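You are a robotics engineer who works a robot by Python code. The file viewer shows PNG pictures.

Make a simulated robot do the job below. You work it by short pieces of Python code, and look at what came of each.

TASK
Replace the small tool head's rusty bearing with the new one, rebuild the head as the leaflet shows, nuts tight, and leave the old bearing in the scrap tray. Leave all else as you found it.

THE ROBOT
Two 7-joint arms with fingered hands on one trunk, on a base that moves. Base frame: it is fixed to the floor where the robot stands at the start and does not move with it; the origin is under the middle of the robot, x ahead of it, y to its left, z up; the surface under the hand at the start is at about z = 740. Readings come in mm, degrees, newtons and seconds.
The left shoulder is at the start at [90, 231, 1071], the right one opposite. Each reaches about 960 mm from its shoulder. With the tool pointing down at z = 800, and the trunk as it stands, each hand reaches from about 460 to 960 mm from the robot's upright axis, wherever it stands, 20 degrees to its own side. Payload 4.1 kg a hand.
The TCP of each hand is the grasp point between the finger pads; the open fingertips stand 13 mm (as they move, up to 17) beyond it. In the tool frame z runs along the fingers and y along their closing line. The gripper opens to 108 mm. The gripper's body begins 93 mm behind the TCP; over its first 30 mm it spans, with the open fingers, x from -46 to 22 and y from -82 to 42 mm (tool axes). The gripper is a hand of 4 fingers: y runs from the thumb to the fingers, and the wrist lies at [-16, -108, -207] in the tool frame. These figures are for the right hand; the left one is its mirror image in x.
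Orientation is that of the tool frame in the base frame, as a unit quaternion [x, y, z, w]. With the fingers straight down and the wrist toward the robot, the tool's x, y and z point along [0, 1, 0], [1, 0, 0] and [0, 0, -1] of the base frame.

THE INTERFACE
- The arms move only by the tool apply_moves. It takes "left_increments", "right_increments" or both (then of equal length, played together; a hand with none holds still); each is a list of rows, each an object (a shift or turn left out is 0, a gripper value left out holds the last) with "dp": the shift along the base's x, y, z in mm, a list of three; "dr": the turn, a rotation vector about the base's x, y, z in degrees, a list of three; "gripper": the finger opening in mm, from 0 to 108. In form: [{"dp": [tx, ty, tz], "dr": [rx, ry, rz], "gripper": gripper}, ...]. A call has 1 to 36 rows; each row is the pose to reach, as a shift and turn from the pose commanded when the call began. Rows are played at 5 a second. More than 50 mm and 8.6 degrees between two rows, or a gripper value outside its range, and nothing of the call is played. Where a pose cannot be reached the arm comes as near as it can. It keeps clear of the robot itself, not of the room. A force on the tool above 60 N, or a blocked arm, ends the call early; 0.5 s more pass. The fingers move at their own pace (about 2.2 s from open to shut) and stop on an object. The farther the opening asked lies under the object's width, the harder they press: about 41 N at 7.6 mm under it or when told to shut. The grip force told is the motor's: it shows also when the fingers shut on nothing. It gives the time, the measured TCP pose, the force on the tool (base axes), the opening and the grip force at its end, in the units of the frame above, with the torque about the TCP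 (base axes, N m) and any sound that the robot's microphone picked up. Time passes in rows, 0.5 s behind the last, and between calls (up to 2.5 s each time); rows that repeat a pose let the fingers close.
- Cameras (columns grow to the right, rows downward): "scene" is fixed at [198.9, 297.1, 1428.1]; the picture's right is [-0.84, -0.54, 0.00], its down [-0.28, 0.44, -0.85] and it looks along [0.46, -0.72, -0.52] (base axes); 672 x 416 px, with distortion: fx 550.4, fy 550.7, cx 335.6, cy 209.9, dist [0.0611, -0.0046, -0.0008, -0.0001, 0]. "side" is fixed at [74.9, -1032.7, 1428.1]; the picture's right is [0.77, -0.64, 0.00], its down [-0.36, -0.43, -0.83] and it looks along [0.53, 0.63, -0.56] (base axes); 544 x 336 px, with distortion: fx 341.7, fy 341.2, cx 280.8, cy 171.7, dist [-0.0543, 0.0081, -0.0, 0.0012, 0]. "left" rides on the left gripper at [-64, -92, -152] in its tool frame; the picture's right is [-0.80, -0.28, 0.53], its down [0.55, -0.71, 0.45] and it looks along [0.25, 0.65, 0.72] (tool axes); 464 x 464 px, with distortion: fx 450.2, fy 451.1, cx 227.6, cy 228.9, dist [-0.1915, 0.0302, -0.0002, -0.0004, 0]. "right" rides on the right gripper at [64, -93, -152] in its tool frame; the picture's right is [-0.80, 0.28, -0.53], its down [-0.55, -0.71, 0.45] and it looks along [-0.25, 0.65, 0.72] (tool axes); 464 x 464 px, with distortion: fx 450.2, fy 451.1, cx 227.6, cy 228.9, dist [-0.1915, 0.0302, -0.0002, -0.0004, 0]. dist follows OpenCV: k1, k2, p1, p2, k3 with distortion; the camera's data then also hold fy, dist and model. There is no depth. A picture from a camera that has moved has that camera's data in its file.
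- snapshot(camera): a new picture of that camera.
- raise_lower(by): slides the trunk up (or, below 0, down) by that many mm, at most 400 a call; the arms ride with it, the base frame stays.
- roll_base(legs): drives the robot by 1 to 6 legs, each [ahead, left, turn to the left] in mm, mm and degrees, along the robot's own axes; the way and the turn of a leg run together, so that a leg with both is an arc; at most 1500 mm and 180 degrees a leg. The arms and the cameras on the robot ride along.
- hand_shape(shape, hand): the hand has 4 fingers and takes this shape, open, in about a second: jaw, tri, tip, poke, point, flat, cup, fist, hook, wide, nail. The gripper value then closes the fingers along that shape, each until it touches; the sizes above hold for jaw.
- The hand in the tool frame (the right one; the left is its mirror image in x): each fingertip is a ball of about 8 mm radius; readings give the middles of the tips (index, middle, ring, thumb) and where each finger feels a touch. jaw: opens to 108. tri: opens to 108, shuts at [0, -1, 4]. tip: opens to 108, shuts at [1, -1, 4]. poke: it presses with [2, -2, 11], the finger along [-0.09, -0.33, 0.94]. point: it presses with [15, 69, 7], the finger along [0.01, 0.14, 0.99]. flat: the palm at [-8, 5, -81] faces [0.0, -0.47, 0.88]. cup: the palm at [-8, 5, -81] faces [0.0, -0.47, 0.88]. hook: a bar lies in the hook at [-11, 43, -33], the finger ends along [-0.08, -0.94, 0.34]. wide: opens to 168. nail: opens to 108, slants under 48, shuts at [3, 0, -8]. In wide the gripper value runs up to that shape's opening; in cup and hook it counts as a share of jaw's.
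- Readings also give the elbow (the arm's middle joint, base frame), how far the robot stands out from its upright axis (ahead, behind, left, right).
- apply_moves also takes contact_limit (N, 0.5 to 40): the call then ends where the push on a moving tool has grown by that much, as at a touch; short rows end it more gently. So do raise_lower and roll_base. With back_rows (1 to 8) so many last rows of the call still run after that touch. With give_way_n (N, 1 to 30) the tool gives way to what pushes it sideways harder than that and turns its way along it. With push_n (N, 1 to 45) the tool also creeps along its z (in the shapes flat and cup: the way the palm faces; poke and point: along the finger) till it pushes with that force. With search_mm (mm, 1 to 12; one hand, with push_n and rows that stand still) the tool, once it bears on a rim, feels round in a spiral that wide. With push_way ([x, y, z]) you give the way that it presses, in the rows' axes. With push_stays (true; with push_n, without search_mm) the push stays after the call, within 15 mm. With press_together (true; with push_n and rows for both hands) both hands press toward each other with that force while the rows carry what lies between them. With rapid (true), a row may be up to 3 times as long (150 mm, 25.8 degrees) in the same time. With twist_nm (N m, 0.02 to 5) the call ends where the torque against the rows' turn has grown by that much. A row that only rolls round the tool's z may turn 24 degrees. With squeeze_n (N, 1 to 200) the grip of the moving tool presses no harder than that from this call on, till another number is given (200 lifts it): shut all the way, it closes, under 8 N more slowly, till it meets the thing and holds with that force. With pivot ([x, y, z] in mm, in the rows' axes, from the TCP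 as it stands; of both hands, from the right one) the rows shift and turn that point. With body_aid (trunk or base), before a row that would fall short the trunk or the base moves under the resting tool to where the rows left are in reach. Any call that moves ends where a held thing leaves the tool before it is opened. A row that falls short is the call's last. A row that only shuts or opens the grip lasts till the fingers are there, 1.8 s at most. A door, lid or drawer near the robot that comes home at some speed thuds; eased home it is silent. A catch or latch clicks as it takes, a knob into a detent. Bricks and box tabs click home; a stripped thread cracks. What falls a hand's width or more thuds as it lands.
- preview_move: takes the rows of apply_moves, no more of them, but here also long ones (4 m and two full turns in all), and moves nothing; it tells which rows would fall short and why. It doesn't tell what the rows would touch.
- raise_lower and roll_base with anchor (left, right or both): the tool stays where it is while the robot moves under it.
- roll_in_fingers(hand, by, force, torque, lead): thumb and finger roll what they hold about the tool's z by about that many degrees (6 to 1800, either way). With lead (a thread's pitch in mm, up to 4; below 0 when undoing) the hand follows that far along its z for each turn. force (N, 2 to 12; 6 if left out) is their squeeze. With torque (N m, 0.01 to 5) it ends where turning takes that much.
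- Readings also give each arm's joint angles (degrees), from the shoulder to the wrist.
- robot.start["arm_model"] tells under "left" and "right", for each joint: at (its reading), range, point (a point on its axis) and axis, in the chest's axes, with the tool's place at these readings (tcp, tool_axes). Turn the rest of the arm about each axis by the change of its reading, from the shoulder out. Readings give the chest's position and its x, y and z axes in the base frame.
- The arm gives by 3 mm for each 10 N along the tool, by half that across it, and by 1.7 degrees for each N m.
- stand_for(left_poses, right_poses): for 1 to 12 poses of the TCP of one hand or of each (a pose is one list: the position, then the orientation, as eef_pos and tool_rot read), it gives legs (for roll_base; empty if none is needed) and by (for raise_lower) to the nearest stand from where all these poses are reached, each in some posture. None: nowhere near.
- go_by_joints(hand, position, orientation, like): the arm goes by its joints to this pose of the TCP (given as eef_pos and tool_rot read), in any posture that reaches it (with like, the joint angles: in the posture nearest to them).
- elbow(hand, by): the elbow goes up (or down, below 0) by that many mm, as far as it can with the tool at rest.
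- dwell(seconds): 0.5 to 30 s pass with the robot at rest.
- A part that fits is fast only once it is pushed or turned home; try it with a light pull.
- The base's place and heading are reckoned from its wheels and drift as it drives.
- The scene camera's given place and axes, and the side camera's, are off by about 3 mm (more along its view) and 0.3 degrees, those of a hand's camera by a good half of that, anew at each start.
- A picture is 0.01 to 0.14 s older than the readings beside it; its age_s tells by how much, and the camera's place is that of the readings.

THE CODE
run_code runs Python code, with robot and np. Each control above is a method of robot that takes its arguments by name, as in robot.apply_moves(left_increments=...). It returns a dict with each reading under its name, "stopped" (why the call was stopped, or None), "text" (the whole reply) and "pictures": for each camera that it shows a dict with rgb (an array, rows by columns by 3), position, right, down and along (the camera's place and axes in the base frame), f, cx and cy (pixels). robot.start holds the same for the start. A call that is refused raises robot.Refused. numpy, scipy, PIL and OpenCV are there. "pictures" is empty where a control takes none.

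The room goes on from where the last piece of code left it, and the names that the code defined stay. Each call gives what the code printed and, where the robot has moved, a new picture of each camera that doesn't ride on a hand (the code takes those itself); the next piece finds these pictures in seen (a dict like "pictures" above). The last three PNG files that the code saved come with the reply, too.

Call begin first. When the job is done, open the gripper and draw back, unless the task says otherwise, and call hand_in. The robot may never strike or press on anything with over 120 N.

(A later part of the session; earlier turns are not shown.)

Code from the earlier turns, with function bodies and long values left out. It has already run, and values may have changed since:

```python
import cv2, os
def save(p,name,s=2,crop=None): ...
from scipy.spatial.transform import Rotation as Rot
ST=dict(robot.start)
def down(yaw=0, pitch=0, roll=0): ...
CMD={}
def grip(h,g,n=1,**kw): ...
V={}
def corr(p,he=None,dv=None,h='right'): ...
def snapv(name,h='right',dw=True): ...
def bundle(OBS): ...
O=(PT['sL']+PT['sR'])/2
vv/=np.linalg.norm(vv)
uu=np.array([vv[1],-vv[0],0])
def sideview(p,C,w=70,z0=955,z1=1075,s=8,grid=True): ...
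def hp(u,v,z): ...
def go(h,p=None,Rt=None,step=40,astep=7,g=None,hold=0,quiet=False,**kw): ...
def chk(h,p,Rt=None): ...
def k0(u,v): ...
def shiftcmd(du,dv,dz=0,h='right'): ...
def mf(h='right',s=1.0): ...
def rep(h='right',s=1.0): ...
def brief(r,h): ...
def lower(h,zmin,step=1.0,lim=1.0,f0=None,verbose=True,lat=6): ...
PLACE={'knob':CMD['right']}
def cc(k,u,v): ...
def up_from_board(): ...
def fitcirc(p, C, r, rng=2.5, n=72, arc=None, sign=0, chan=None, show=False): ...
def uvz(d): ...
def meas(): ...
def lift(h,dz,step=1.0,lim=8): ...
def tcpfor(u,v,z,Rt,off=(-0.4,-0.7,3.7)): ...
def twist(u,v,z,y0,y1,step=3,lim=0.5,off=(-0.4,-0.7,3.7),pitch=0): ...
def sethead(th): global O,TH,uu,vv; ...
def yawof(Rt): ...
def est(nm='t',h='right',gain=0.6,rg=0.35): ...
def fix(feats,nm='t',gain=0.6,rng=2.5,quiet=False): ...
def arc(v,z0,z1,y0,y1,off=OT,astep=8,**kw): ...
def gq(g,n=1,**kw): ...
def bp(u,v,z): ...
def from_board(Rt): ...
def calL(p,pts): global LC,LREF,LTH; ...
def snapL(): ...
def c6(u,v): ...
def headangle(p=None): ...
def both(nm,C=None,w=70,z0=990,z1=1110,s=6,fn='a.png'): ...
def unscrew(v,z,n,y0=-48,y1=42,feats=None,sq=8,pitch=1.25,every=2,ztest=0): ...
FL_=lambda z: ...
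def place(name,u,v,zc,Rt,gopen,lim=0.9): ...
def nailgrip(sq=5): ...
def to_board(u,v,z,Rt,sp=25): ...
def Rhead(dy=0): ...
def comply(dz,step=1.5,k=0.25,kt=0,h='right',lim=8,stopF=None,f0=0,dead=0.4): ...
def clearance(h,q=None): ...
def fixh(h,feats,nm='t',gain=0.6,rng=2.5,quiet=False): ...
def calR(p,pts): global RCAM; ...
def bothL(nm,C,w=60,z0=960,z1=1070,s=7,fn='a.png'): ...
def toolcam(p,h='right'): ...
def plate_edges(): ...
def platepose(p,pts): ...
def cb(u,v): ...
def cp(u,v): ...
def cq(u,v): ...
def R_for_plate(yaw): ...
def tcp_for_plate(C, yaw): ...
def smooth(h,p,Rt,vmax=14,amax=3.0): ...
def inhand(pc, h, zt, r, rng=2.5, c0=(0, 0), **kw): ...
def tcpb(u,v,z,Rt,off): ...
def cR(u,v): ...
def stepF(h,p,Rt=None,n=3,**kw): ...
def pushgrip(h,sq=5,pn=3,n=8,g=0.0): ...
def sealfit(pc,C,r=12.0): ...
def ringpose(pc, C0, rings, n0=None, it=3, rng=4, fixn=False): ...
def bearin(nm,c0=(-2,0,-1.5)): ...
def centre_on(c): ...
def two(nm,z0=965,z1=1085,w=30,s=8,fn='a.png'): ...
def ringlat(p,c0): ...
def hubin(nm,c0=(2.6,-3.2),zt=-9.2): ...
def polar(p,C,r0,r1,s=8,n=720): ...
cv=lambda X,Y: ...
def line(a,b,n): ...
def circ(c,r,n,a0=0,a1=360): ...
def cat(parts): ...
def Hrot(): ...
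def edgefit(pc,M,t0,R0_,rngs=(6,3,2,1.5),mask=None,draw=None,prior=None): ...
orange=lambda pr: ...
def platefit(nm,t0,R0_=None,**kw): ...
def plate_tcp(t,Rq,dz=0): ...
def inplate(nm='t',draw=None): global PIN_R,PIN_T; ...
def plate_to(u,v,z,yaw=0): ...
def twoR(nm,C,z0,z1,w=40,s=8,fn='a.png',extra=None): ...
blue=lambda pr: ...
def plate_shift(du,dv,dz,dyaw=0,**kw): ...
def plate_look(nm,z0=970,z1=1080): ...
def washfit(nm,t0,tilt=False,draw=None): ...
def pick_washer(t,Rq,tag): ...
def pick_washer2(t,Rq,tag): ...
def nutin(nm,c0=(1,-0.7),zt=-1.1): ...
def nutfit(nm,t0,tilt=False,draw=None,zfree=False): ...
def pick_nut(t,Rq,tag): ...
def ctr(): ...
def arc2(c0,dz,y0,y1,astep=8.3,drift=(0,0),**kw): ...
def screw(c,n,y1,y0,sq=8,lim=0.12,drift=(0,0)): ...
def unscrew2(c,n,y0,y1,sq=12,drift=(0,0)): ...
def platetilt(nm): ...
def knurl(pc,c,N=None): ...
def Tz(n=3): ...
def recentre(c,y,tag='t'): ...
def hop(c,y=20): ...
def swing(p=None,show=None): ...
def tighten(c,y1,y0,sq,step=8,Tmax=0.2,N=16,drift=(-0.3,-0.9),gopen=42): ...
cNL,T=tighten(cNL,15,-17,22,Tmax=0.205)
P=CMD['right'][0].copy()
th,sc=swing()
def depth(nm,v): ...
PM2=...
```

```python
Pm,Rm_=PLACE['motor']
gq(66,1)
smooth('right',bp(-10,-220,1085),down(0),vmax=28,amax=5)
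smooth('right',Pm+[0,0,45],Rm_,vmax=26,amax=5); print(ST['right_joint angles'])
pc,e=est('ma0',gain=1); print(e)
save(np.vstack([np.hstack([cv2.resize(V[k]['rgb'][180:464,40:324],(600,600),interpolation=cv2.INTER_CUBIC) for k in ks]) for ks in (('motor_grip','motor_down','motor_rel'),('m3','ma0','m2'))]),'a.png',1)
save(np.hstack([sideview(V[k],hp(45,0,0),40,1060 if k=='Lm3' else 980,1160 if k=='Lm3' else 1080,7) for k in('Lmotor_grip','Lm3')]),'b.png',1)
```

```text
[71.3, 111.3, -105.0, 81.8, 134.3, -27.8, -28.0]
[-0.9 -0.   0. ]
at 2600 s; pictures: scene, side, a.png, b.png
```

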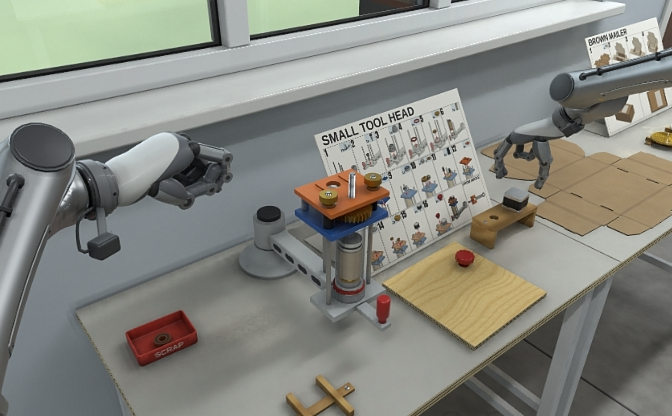

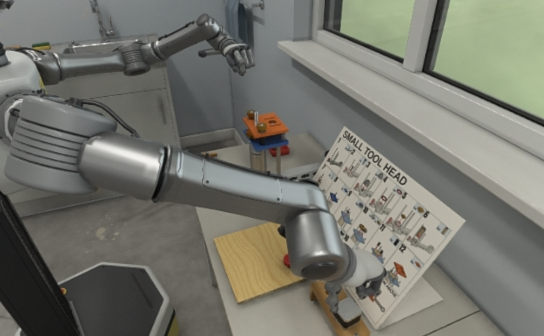

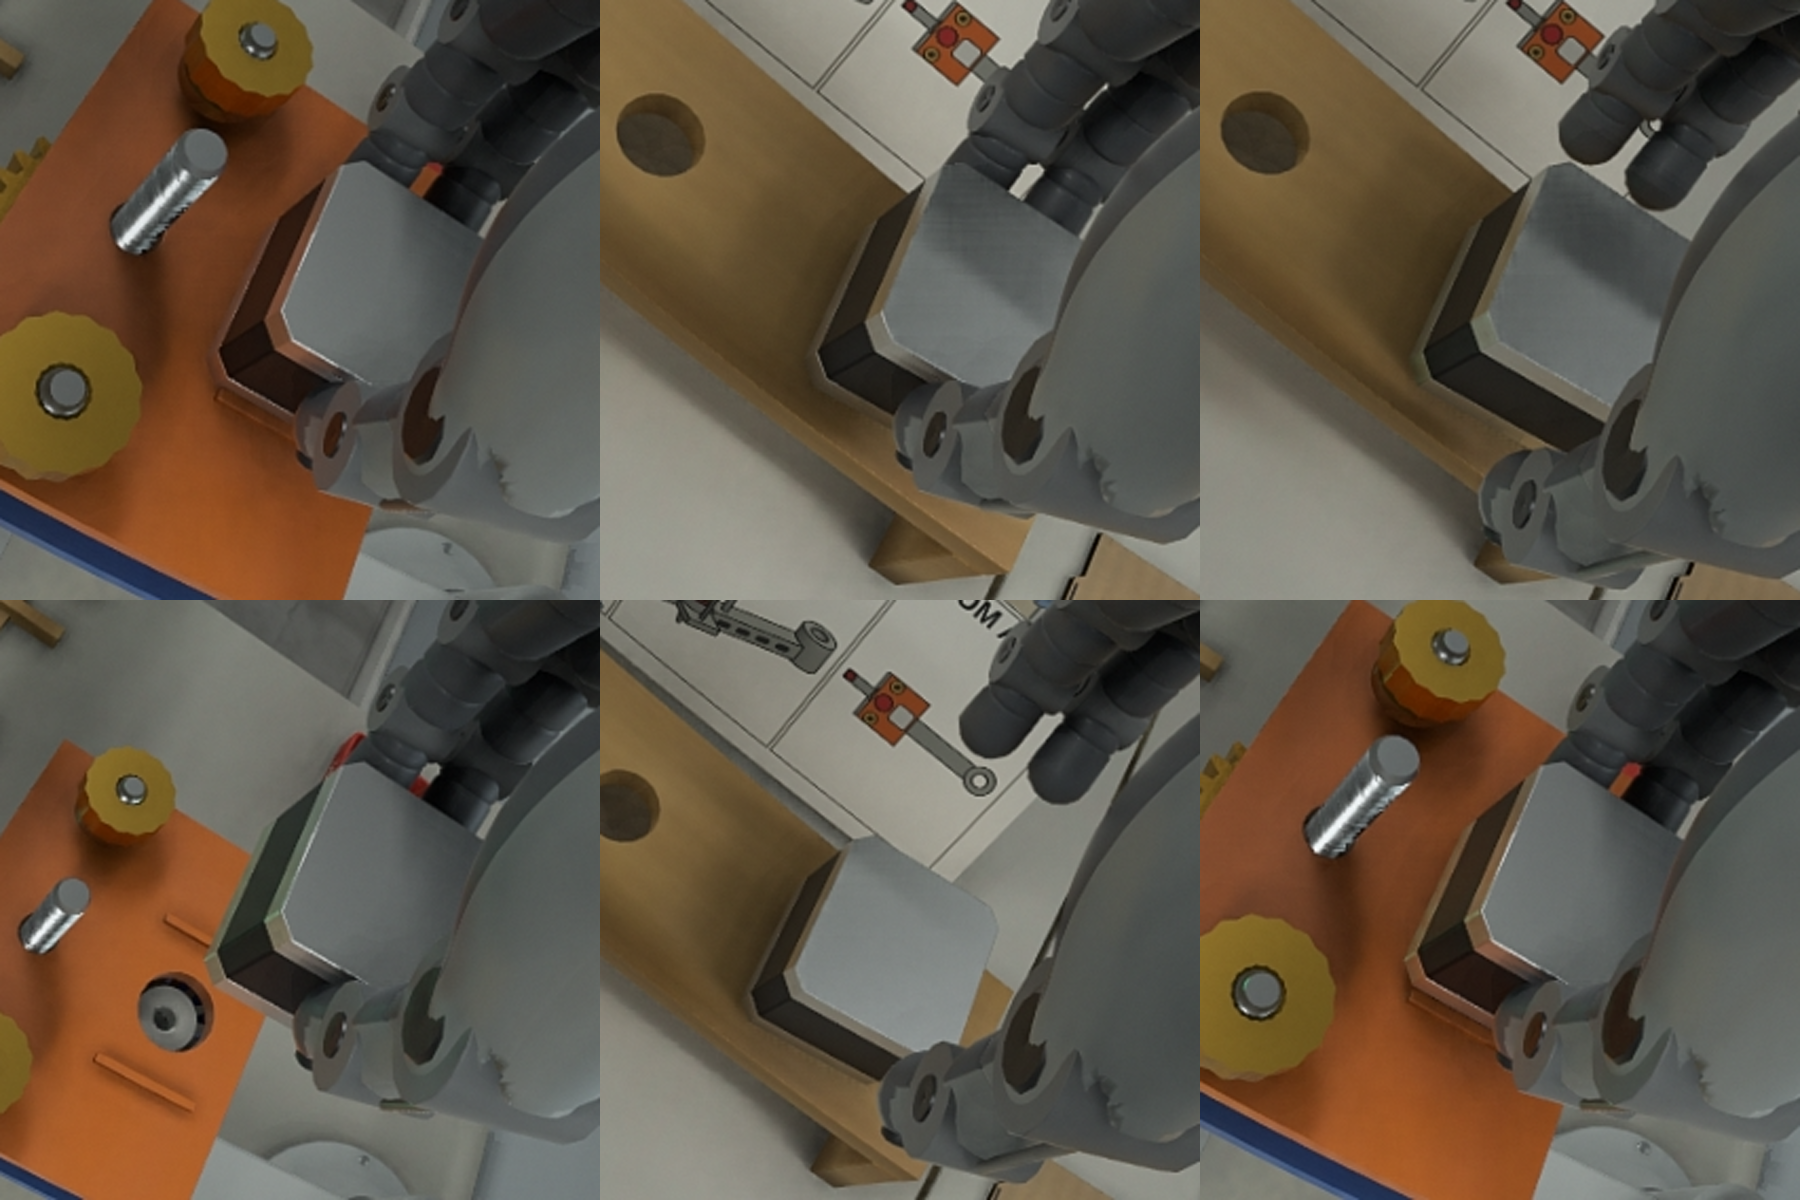

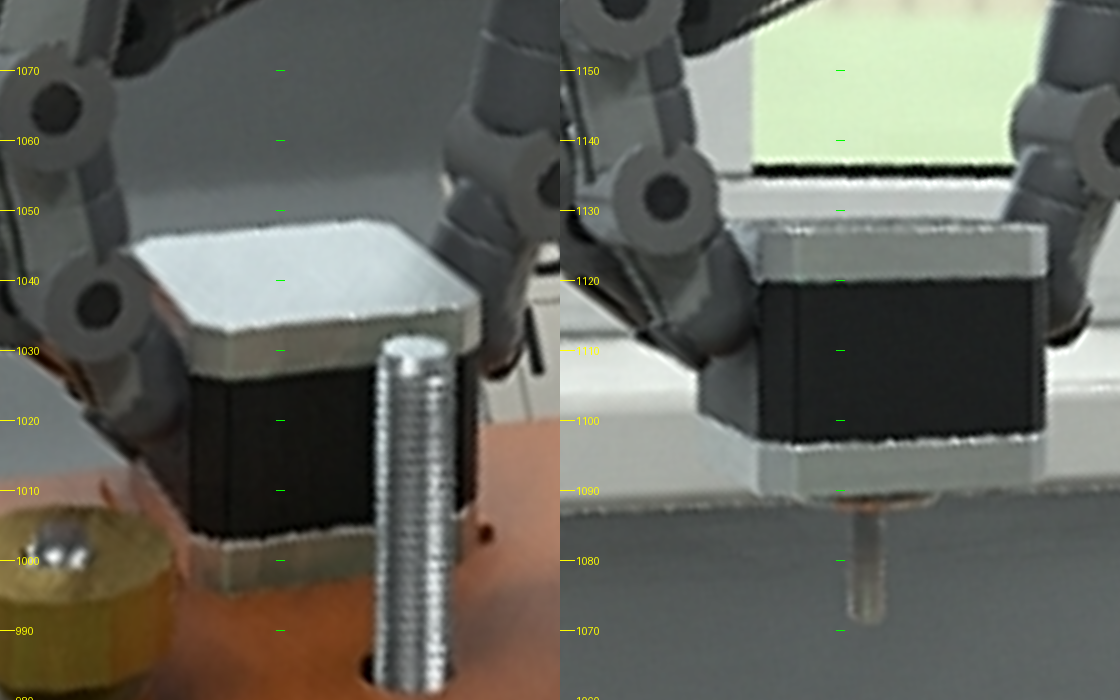

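```python
a_,c_=21.1,17.0
MM=cat([line((a_,-c_,0),(a_,c_,0),25),line((c_,a_,0),(-10,a_,0),20),line((c_,-a_,0),(0,-a_,0),14),line((a_,-c_,0),(c_,-a_,0),5),line((a_,c_,0),(c_,a_,0),5),
        line((a_,-c_,7),(a_,c_,7),22),line((c_,-a_,7),(4,-a_,7),10),line((a_,-c_,30),(a_,c_,30),22),line((c_,-a_,30),(2,-a_,30),10),line((a_,-c_,7),(c_,-a_,7),4),line((a_,-c_,30),(c_,-a_,30),4)])
def motfit(nm,t0,R0_=None,draw=None,prior=None):
    pc=corr(V[nm]); R0_=pc['tr'] if R0_ is None else R0_
    t,Rq,q=edgefit(pc,MM,np.array(t0,float),R0_,rngs=(3.5,2.5,2,1.5),draw=draw,prior=prior); Ri=pc['tr'].inv()
    print(nm,'top uvz',np.round([(t-O)@uu,(t-O)@vv,t[2]],2).tolist(),'tool',np.round(Ri.apply(t-pc['tp']),2).tolist(),'rot tool',np.round((Ri*Rq).as_rotvec(degrees=True),2).tolist(),q); return t,Rq
for k in('motor_grip','m3','motor_down','motor_rel'): motfit(k,V[k]['tp']+V[k]['tr'].apply([0,-1.5,-7.5]))
tM,RM=motfit('ma0',Pm+Rm_.apply([0,-1.5,-8]),draw='a.png')
```

```text
motor_grip top uvz [46.91, 1.64, 1040.67] tool [-2.11, 1.64, -3.67] rot tool [-1.14, -1.07, -0.4] (141, 0.1)
m3 top uvz [46.88, 1.48, 1128.58] tool [-2.08, 1.47, -3.58] rot tool [-0.69, -0.35, -0.5] (133, 0.1)
motor_down top uvz [22.05, -496.7, 825.31] tool [-2.47, 1.47, -3.31] rot tool [-0.66, -0.14, -0.32] (136, 0.1)
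motor_rel top uvz [18.97, -494.34, 831.45] tool [0.32, -1.22, -9.45] rot tool [2.95, -0.98, 0.75] (86, 0.09)
ma0 top uvz [21.26, -495.45, 827.4] tool [-0.99, 1.76, 39.6] rot tool [-0.92, -0.65, 0.06] (98, 0.05)
at 2600 s; pictures: a.png
```

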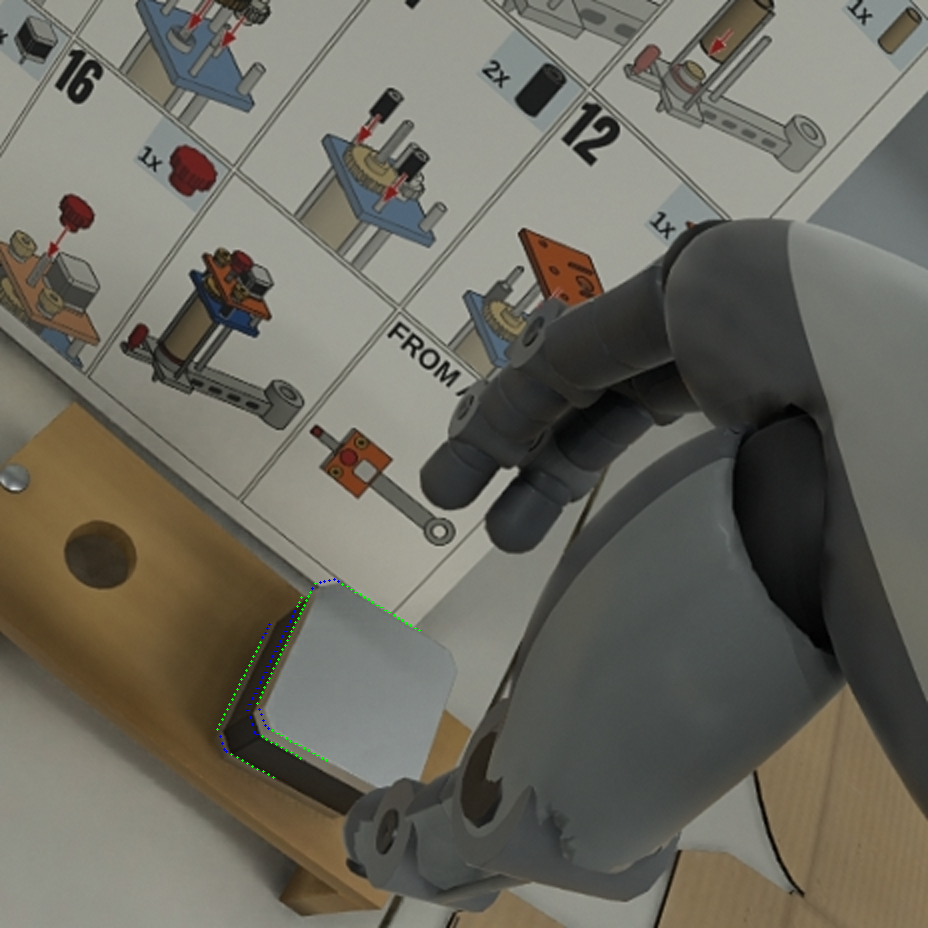

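```python
MREF=np.array([-2.1,1.55,-3.6])
go('right',tM-Rm_.apply(MREF)+[0,0,14],Rm_,step=8,quiet=True,hold=1)
pc,e=est('ma1',gain=0.5); tM,RM=motfit('ma1',tM,prior=[0,0,0,0.5,0.5,0]); print(e)
P=tM-Rm_.apply(MREF); print(P,Pm); P[2]=Pm[2]+0.5
go('right',P,Rm_,step=4,quiet=True,hold=1,contact_limit=2)
pc,e=est('ma2',gain=0.3); tM,RM=motfit('ma2',CMD['right'][0]+Rm_.apply(MREF),prior=[0,0,0.3,0.5,0.5,0],draw='b.png'); print(e); rep()
d=tM-Rm_.apply(MREF)-CMD['right'][0]; print(d)
if np.linalg.norm(d)<3: go('right',CMD['right'][0]+d*0.8,quiet=True)
grip('right',0,4,squeeze_n=18); rep(); snapv('ma3'); motfit('ma3',CMD['right'][0]+Rm_.apply(MREF))
f=comply(8,1.6,dead=0.7); 
f=comply(20,4,dead=0.7); rep()
snapv('ma4'); tM,RM=motfit('ma4',CMD['right'][0]+Rm_.apply(MREF),draw='a.png')
```

```text
ma1 top uvz [21.42, -495.58, 826.63] tool [-2.57, 1.88, 11.17] rot tool [-0.78, -3.69, 0.12] (110, 0.19)
[-0.3  0.7 -0. ]
[ 432.1 -809.2  823. ] [ 432.5 -810.1  822. ]
ma2 top uvz [21.01, -496.56, 827.75] tool [-3.0, 0.71, -4.96] rot tool [-0.89, -0.14, 0.02] (128, 0.12)
[ 0.9 -0.2  0.9]
meanF uvz [-0.21, -0.17, -0.09] w 63.9 gf 0.1 touch None
[-1.  -0.7  1.4]
grip->0: w=36.1 gf=18.8 F=[-0.1, -0.1, -0.2] tips=[[10.3, 24.6, 4.2], [-9.4, 25.7, 4.3], [-27.2, -3.8, -70.9], [-2.5, -27.0, 3.3]] {'right_touch': [[9.4, 20.0, 4.1], [-9.0, 21.2, 4.1], None, [-2.3, -21.0, 2.4]]}
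meanF uvz [0.07, 0.07, 0.05] w 36.1 gf 18.1 touch [[10.7, 20.1, 3.4], [-9.3, 20.3, 4.0], None, [-1.9, -21.1, 3.5]]
ma3 top uvz [21.62, -496.29, 827.55] tool [-2.11, 2.03, -3.67] rot tool [-0.63, -0.6, -0.93] (138, 0.1)
825.5:[-0.3, -0.2, 0.4] 827.1:[0.1, 0.2, -2.9] 828.7:[0.0, 0.1, -2.6] 830.3:[0.3, 0.4, -2.4] 831.9:[0.3, -0.3, -2.7]
835.9:[0.1, 0.1, -2.6] 839.9:[-0.1, 0.1, -2.6] 843.9:[-0.0, 0.3, -2.5] 847.9:[0.1, -0.0, -2.4] 851.9:[-0.4, -0.1, -2.6]
meanF uvz [-0.1, 0.15, -2.54] w 35.8 gf 17.4 touch [[9.3, 19.5, 4.1], [-8.5, 20.5, 3.9], None, [-2.4, -21.4, 3.0]]
ma4 top uvz [21.49, -496.61, 855.59] tool [-2.41, 1.85, -3.71] rot tool [-0.24, 0.17, -0.44] (131, 0.11)
at 2625 s; pictures: scene, side, b.png, a.png
```

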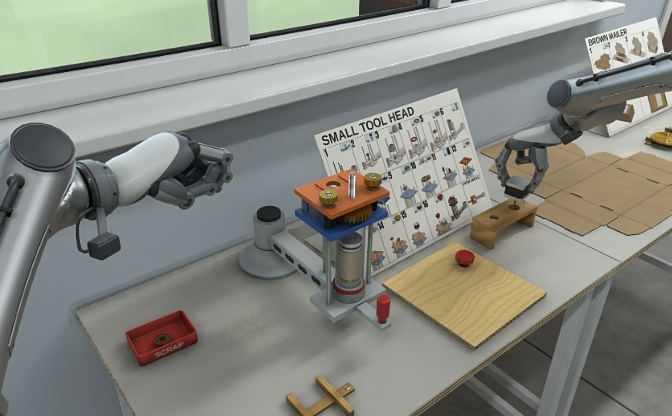

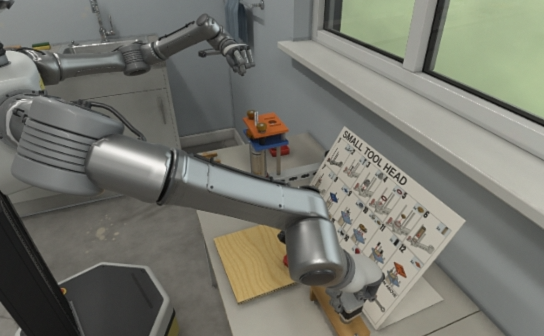

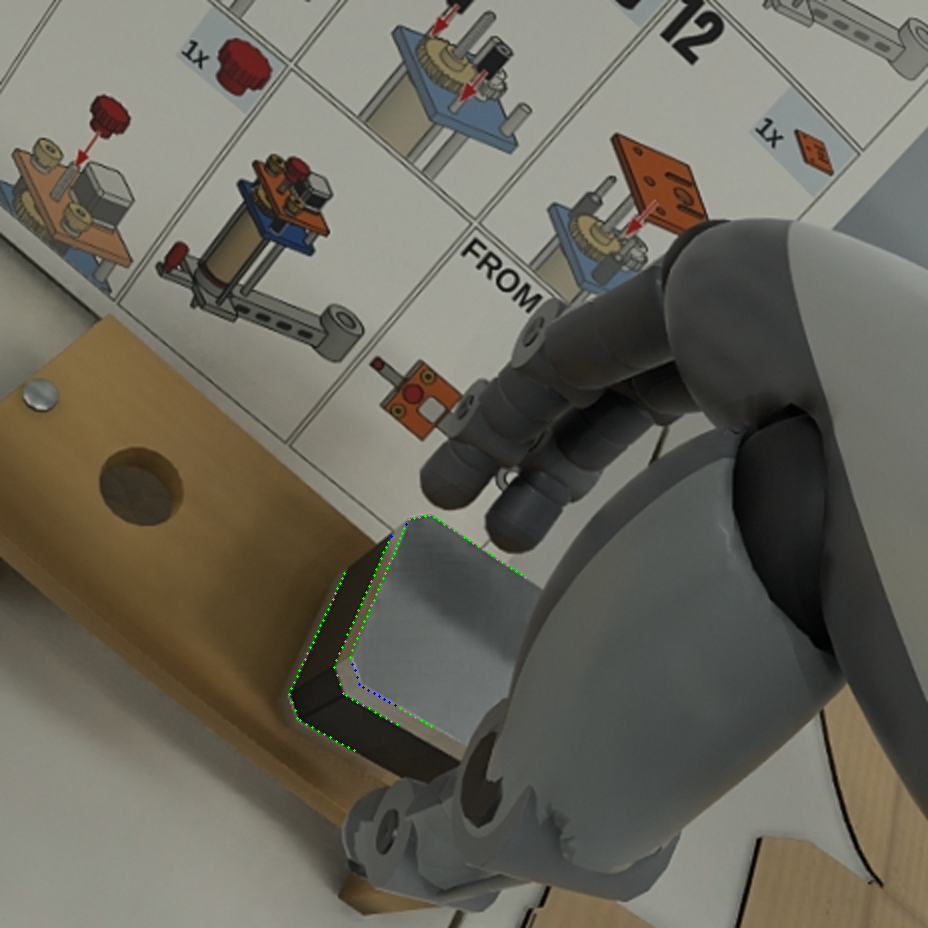

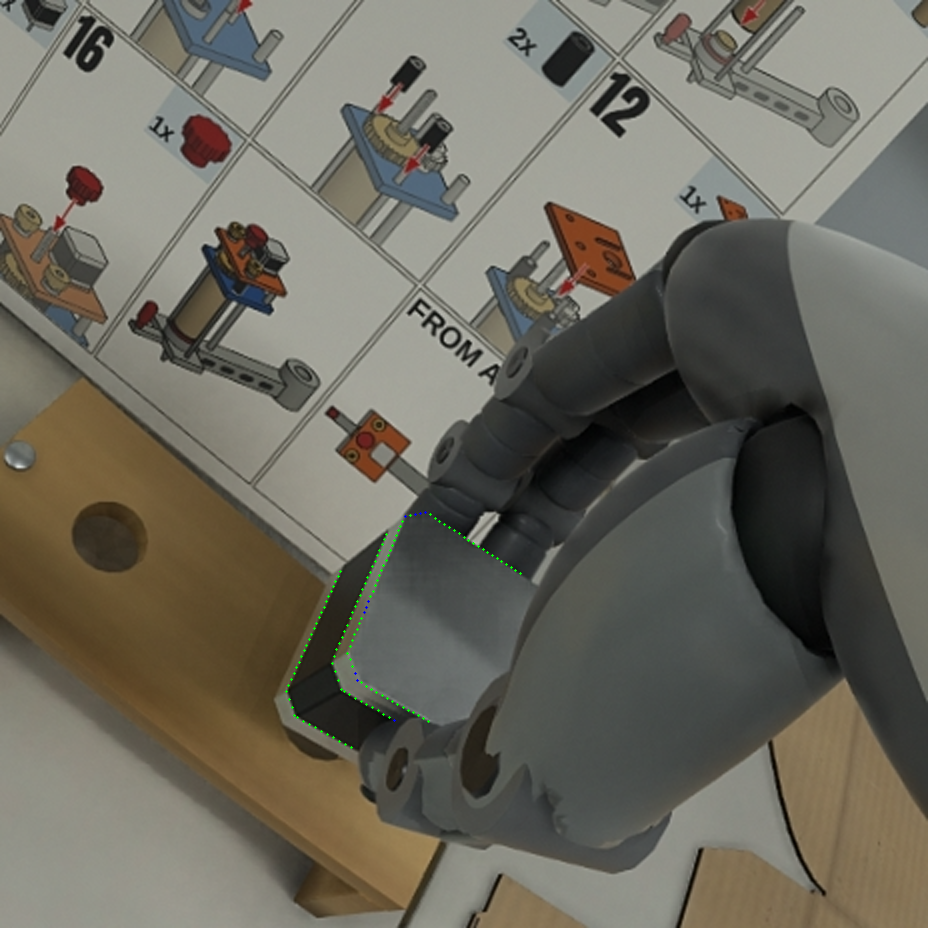

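```python
RH=Rhead(90-0.6)
smooth('right',CMD['right'][0]+[0,0,60],Rm_,vmax=14)
smooth('right',bp(-10,-220,1115),down(20),vmax=20,amax=3.5); print(ST['right_joint angles'])
print(chk('right',hp(45.5,0,1120),RH))
smooth('right',hp(45.5,0,1120),RH,vmax=14,amax=3.5); print(ST['right_joint angles'])
go('right',hp(45.5,0,1078),RH,step=7,hold=1,quiet=True)
pc,e=est('mb0',gain=0.8); V['Lmb0']=snapL(); print(e)
tM,RM=motfit('mb0',CMD['right'][0]+RH.apply(MREF))
save(np.hstack([sideview(V['Lmb0'],hp(46,0,0),40,990,1100,8),cv2.resize(pc['rgb'][164:464,20:320],(880,880),interpolation=cv2.INTER_CUBIC)]),'a.png',1)
```

```text
[80.9, 117.8, -66.0, 112.7, 116.6, -61.5, -3.5]
True
[89.4, 83.7, -64.0, 93.3, 129.7, -77.0, -37.1]
[ 0.9  0.3 -0.4]
mb0 top uvz [48.45, 2.02, 1080.96] tool [-2.34, 1.58, -3.24] rot tool [-0.92, -0.31, -1.22] (139, 0.11)
at 2641 s; pictures: scene, side, a.png
```

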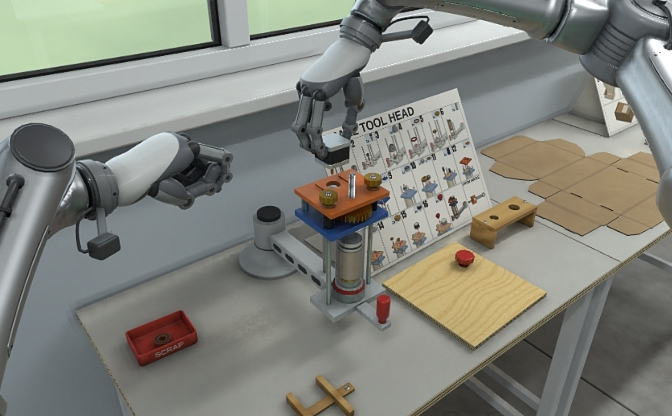

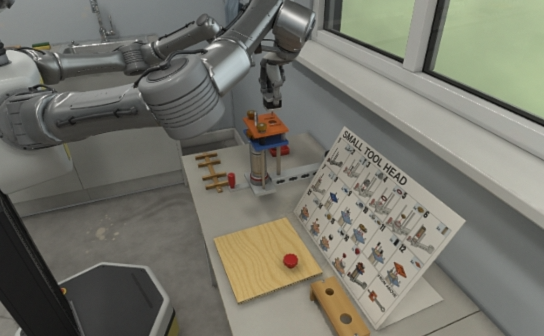

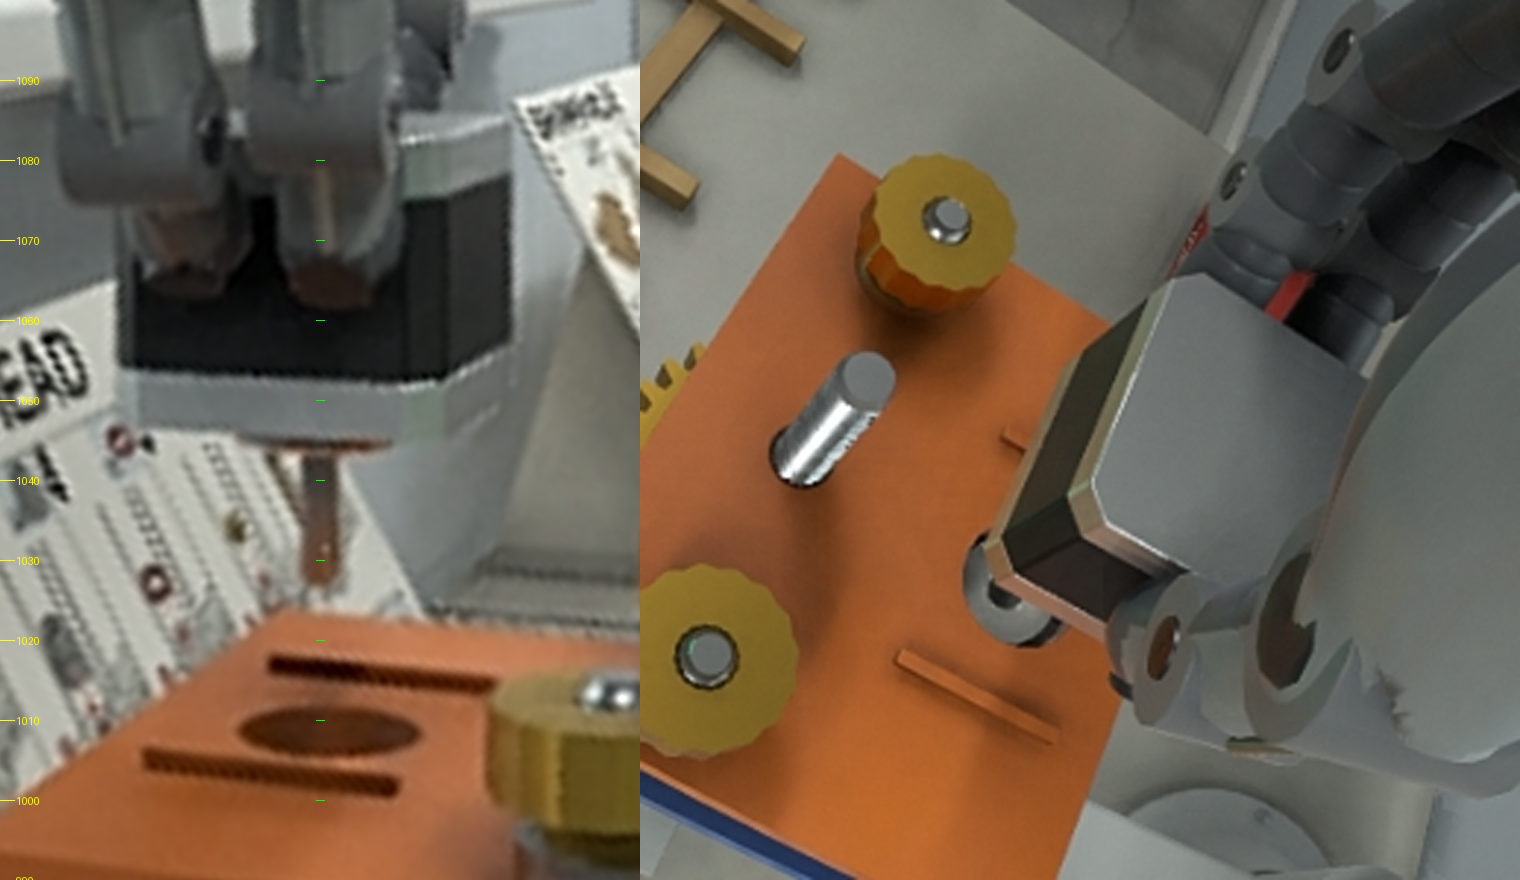

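```python
PM3=cat([line((-23.9,58,0),(-23.9,-20,0),40),line((-23.9,58,0),(-16,58,0),6),line((20,58,0),(36,58,0),10),circ((0,0,0),5.8,24,90,330),line((71.7,-58,0),(71.7,-34,0),16),line((25,-58,0),(71.7,-58,0),24)])
def motrel(nm,draw=None):
    pc=corr(V[nm]); tM,RM=motfit(nm,pc['tp']+pc['tr'].apply(MREF))
    R_=Rot.from_rotvec(np.radians(-0.8)*vv)*Hrot()
    t,Rq,q=edgefit(pc,PM3,hp(0,0,1006.8),R_,mask=orange,draw=draw,prior=[0,0,0.5,1,1,0]); mh=t+Rq.apply([46,0,0])
    n=[fitcirc(pc,hp(0,v,t[2]+20),13.55,3.0) for v in(-44,44)]
    bot=tM+RM.apply([0,0,36.5])
    print('   plate',np.round(uvz(t-O)[:2],2).tolist(),round(t[2],2),np.round((Hrot().inv()*Rq).as_rotvec(degrees=True),2).tolist(),q,'nuts',np.round(n,2).tolist())
    print('   motor bottom - hole',np.round(uvz(bot-mh),2).tolist(),'top - hole',np.round(uvz(tM-mh),2).tolist(),'yaw rel',round(yawof(RM)-90-np.degrees(np.arctan2(*Rq.apply([1,0,0])[[1,0]])),2))
motrel('motor_grip'); motrel('m2'); motrel('m3'); motrel('mb0')
go('right',CMD['right'][0]+uu*(-0.9)+vv*(-0.3)+[0,0,-24],step=5,quiet=True,hold=1,contact_limit=2)
snapv('mb1'); V['Lmb1']=snapL(); motrel('mb1',draw='b.png')
save(sideview(V['Lmb1'],hp(46,0,0),40,990,1070,10),'a.png',1)
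```

```text
motor_grip top uvz [46.92, 1.66, 1040.65] tool [-2.12, 1.66, -3.65] rot tool [-1.15, -1.07, -0.42] (141, 0.1)
   plate [-0.03, -0.77] 1008.06 [0.84, -0.41, -0.04] (80, 0.09) nuts [[0.56, -43.65, 13.67, 0.76], [0.41, 44.08, 13.53, 0.97]]
   motor bottom - hole [1.63, 3.2, -4.22] top - hole [0.95, 2.46, 32.26] yaw rel 0.51
m2 top uvz [46.9, 1.52, 1044.52] tool [-2.1, 1.52, -3.52] rot tool [-0.85, -0.38, -0.54] (141, 0.1)
   plate [-0.51, -0.41] 1008.33 [0.78, -0.52, -0.13] (84, 0.08) nuts [[0.4, -43.26, 13.67, 0.76], [0.17, 44.48, 13.58, 0.96]]
   motor bottom - hole [1.65, 2.58, -0.72] top - hole [1.41, 2.03, 35.77] yaw rel 0.72
m3 top uvz [46.87, 1.46, 1128.6] tool [-2.07, 1.46, -3.6] rot tool [-0.7, -0.35, -0.5] (133, 0.11)
   plate [-0.72, -0.06] 1008.41 [0.36, -0.75, -0.31] (86, 0.09) nuts [[-0.28, -43.79, 14.07, 0.57], [0.07, 44.36, 13.55, 0.99]]
   motor bottom - hole [1.82, 2.21, 83.1] top - hole [1.6, 1.77, 119.59] yaw rel 0.85
mb0 top uvz [48.45, 2.02, 1080.96] tool [-2.34, 1.58, -3.25] rot tool [-0.92, -0.32, -1.24] (139, 0.11)
   plate [0.04, -0.6] 1006.07 [-0.92, -0.99, -0.59] (77, 0.07) nuts [[0.46, -44.44, 13.75, 0.76], [0.28, 43.64, 13.63, 0.96]]
   motor bottom - hole [2.51, 3.71, 37.59] top - hole [2.42, 3.09, 74.09] yaw rel 1.15
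mb1 top uvz [47.59, 1.79, 1056.84] tool [-2.38, 1.65, -3.12] rot tool [-0.96, -0.29, -1.24] (140, 0.11)
   plate [0.33, -1.14] 1006.12 [-0.14, -0.93, -0.65] (75, 0.06) nuts [[0.75, -44.26, 13.71, 0.79], [0.51, 43.61, 13.59, 0.97]]
   motor bottom - hole [1.34, 4.1, 13.48] top - hole [1.27, 3.45, 49.97] yaw rel 1.22
at 2643 s; pictures: scene, side, b.png, a.png
```

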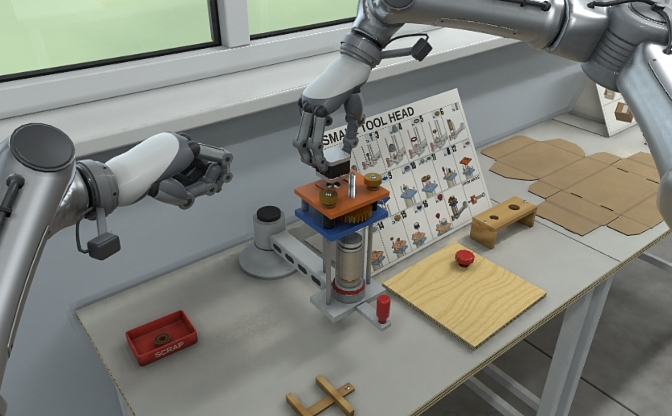

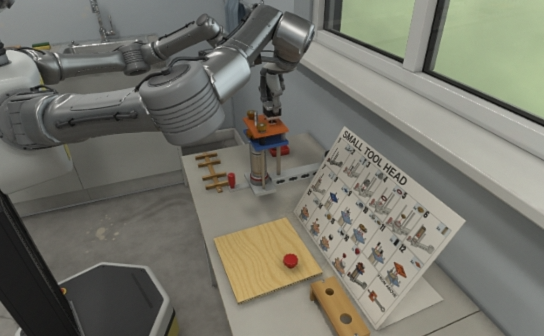

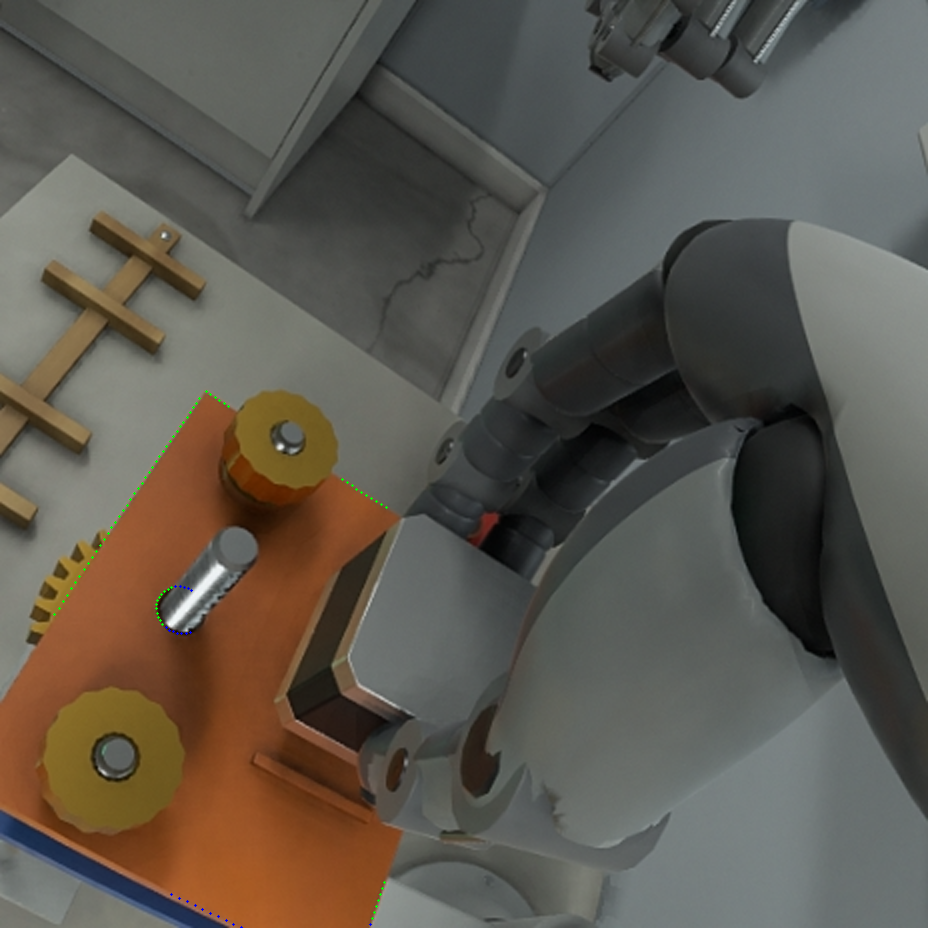

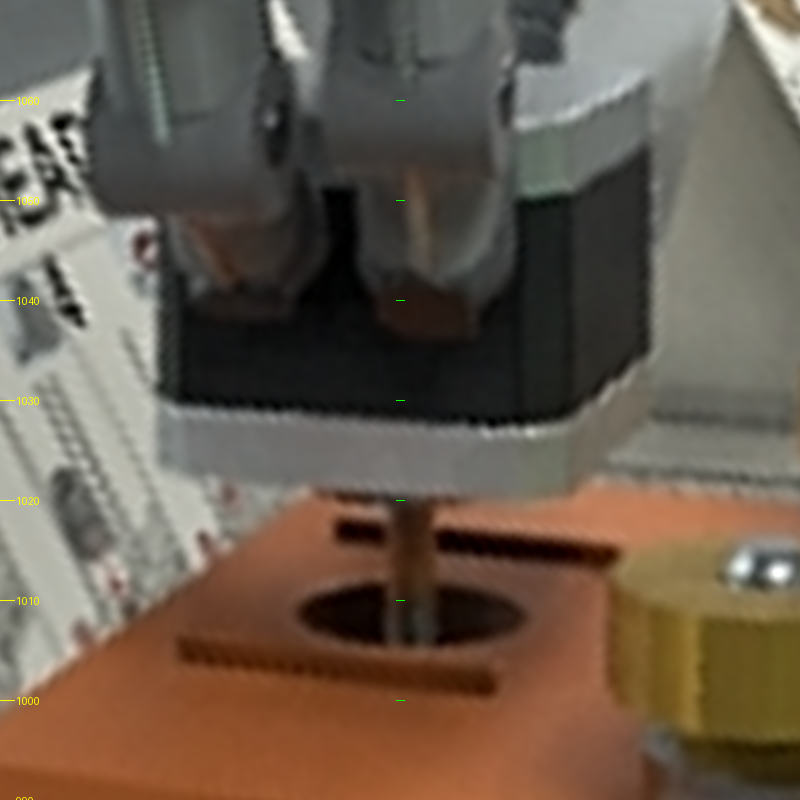

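```python
go('right',CMD['right'][0]+uu*0.3+vv*(-1.2)+[0,0,-2],Rot.from_euler('z',-0.6,degrees=True)*CMD['right'][1],quiet=True,hold=1)
z0=CMD['right'][0][2]
f=comply(-19,1.2,stopF=2.8,f0=-2.55,lim=6,dead=0.6); print(z0,CMD['right'][0][2],ST['right_wrist_torque'],ST.get('heard'))
snapv('mb2'); V['Lmb2']=snapL(); motrel('mb2')
save(np.hstack([sideview(V['Lmb2'],hp(46,0,0),40,980,1060,10),cv2.resize(V['mb2']['rgb'][200:464,60:324],(800,800),interpolation=cv2.INTER_CUBIC)]),'a.png',1)
```

```text
1050.5:[0.1, -0.0, -2.6] 1049.3:[0.2, -0.4, -2.7] 1048.1:[-0.3, -0.1, -2.6] 1046.9:[-0.2, 0.1, -2.4] 1045.7:[0.2, -0.2, -2.7] 1044.5:[0.1, 0.2, -2.6] 1043.3:[0.3, -0.2, -2.8] 1042.1:[-0.1, 0.1, -2.9] 1040.9:[-0.3, -0.2, -2.5] 1039.7:[0.4, -0.3, -2.4] 1038.5:[-0.0, 0.0, -2.4] 1037.3:[-0.4, -0.1, -2.3] 1036.1:[-0.3, 0.2, -1.0] 1034.9:[0.1, -0.7, 0.0] 1033.7:[-1.6, -0.7, 3.7] CONTACT
1051.72 1033.7199999999993 [0.01, -0.02, -0.01] None
mb2 top uvz [47.44, 0.23, 1036.6] tool [-1.88, 1.48, -2.88] rot tool [-0.74, -1.5, -2.33] (138, 0.1)
   plate [0.21, -1.34] 1003.41 [-0.25, -0.79, -0.77] (76, 0.09) nuts [[0.64, -44.38, 13.73, 0.79], [0.59, 43.38, 13.58, 0.96]]
   motor bottom - hole [2.08, 2.69, -3.94] top - hole [1.23, 2.19, 32.55] yaw rel 1.83
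at 2664 s; pictures: scene, side, a.png
```

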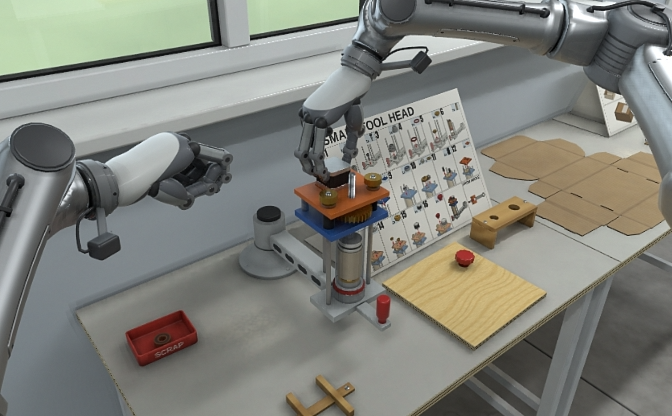

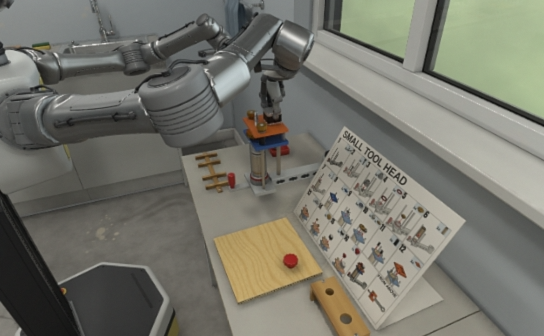

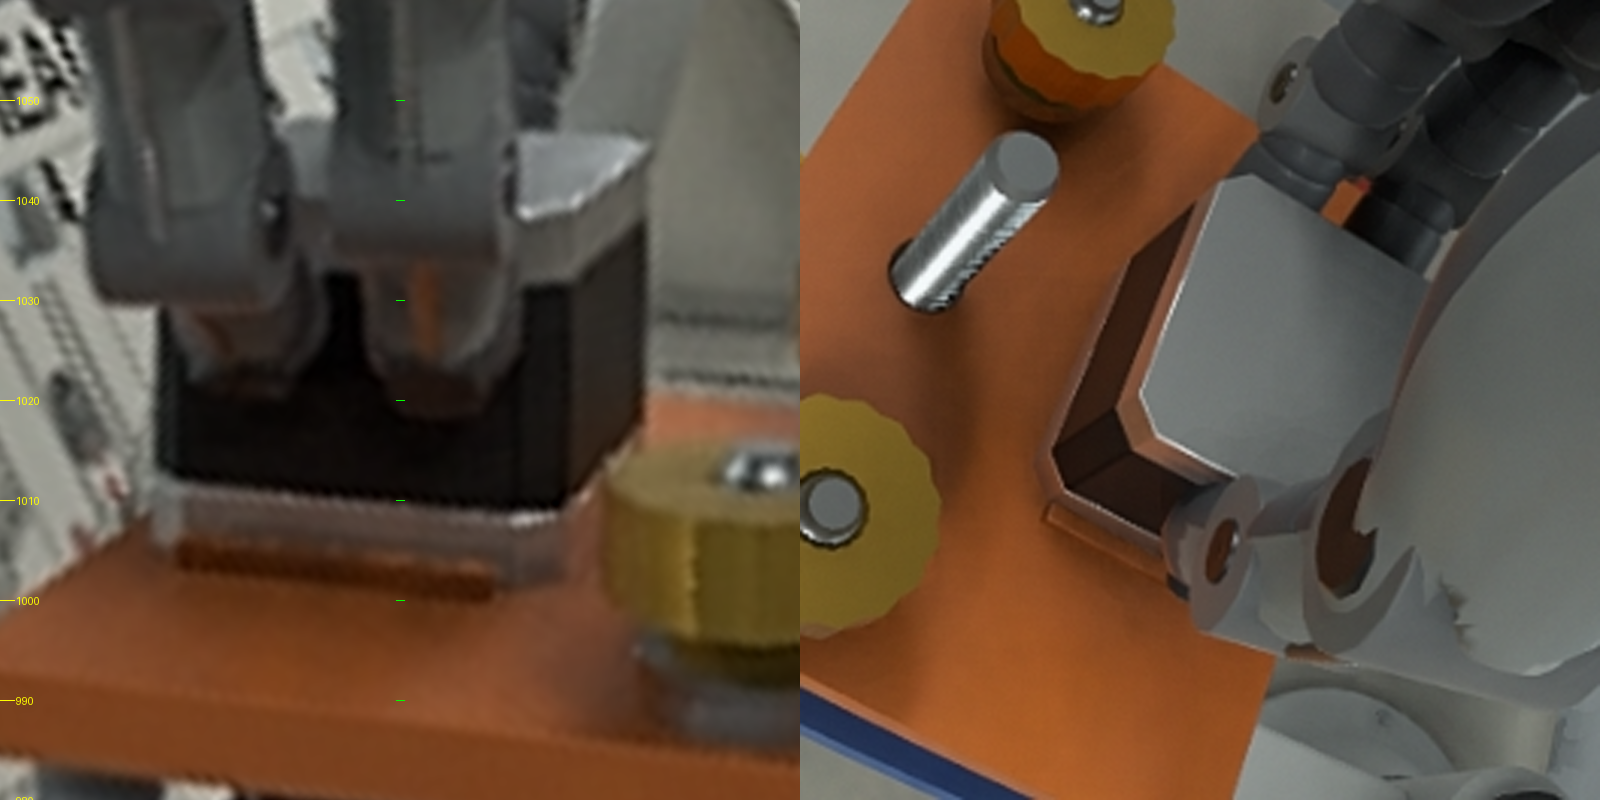

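```python
print(stepF('right',CMD['right'][0]+[0,0,1.0]+uu*(-0.3),Rot.from_euler('z',-1.3,degrees=True)*CMD['right'][1],n=2))
grip('right',62,2); rep()
snapv('mb3'); motrel('mb3')
lift('right',9,3,lim=1.5)
P=CMD['right'][0].copy(); P[2]=1090
go('right',P,step=7,contact_limit=1.5,quiet=True,hold=1)
pc,e=est('mb4',gain=0.8); V['Lmb4']=snapL()
save(np.hstack([sideview(V['Lmb4'],hp(25,0,0),55,965,1065,8),cv2.resize(V['mb4']['rgb'][164:464,0:300],(800,800),interpolation=cv2.INTER_CUBIC)]),'a.png',1)
save(np.vstack([np.hstack([cv2.resize(V[k]['rgb'][180:464,40:324],(520,520),interpolation=cv2.INTER_CUBIC) for k in ks]) for ks in (('k0','k1','k2'),('knob_held','knob_down','knob_rel'))]),'b.png',1)
save(np.hstack([sideview(V[k],hp(0,0,0),35,1000,1130,6) for k in('Lk0','Lk1','Lk2','Lk3')]),'c.png',1)
print(swing())
```

```text
[-0.1  0.6  2.6]
grip->62: w=60.8 gf=0.0 F=[-0.1, 0.5, 0.2] tips=[[9.9, 38.2, 3.6], [-8.2, 38.8, 3.6], [-26.6, -7.3, -59.5], [-4.6, -38.2, 1.5]] {}
meanF uvz [0.02, 0.15, 0.2] w 60.8 gf 0.0 touch None
mb3 top uvz [47.44, -0.01, 1037.58] tool [-2.16, 1.3, -2.87] rot tool [-0.91, -1.42, -2.43] (141, 0.11)
   plate [-0.24, -1.19] 1004.42 [-0.18, -0.76, -0.74] (73, 0.1) nuts [[0.31, -44.24, 13.71, 0.81], [0.2, 43.53, 13.57, 0.97]]
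   motor bottom - hole [2.49, 2.37, -3.94] top - hole [1.69, 1.77, 32.54] yaw rel 0.61
1037.7:(-0.2,-0.2,0.0) 1040.7:(-0.1,-0.3,0.1) 1043.7:(0.3,-0.5,-0.5)
(-0.02, 0.002)
at 2675 s; pictures: scene, side, a.png, b.png, c.png
```

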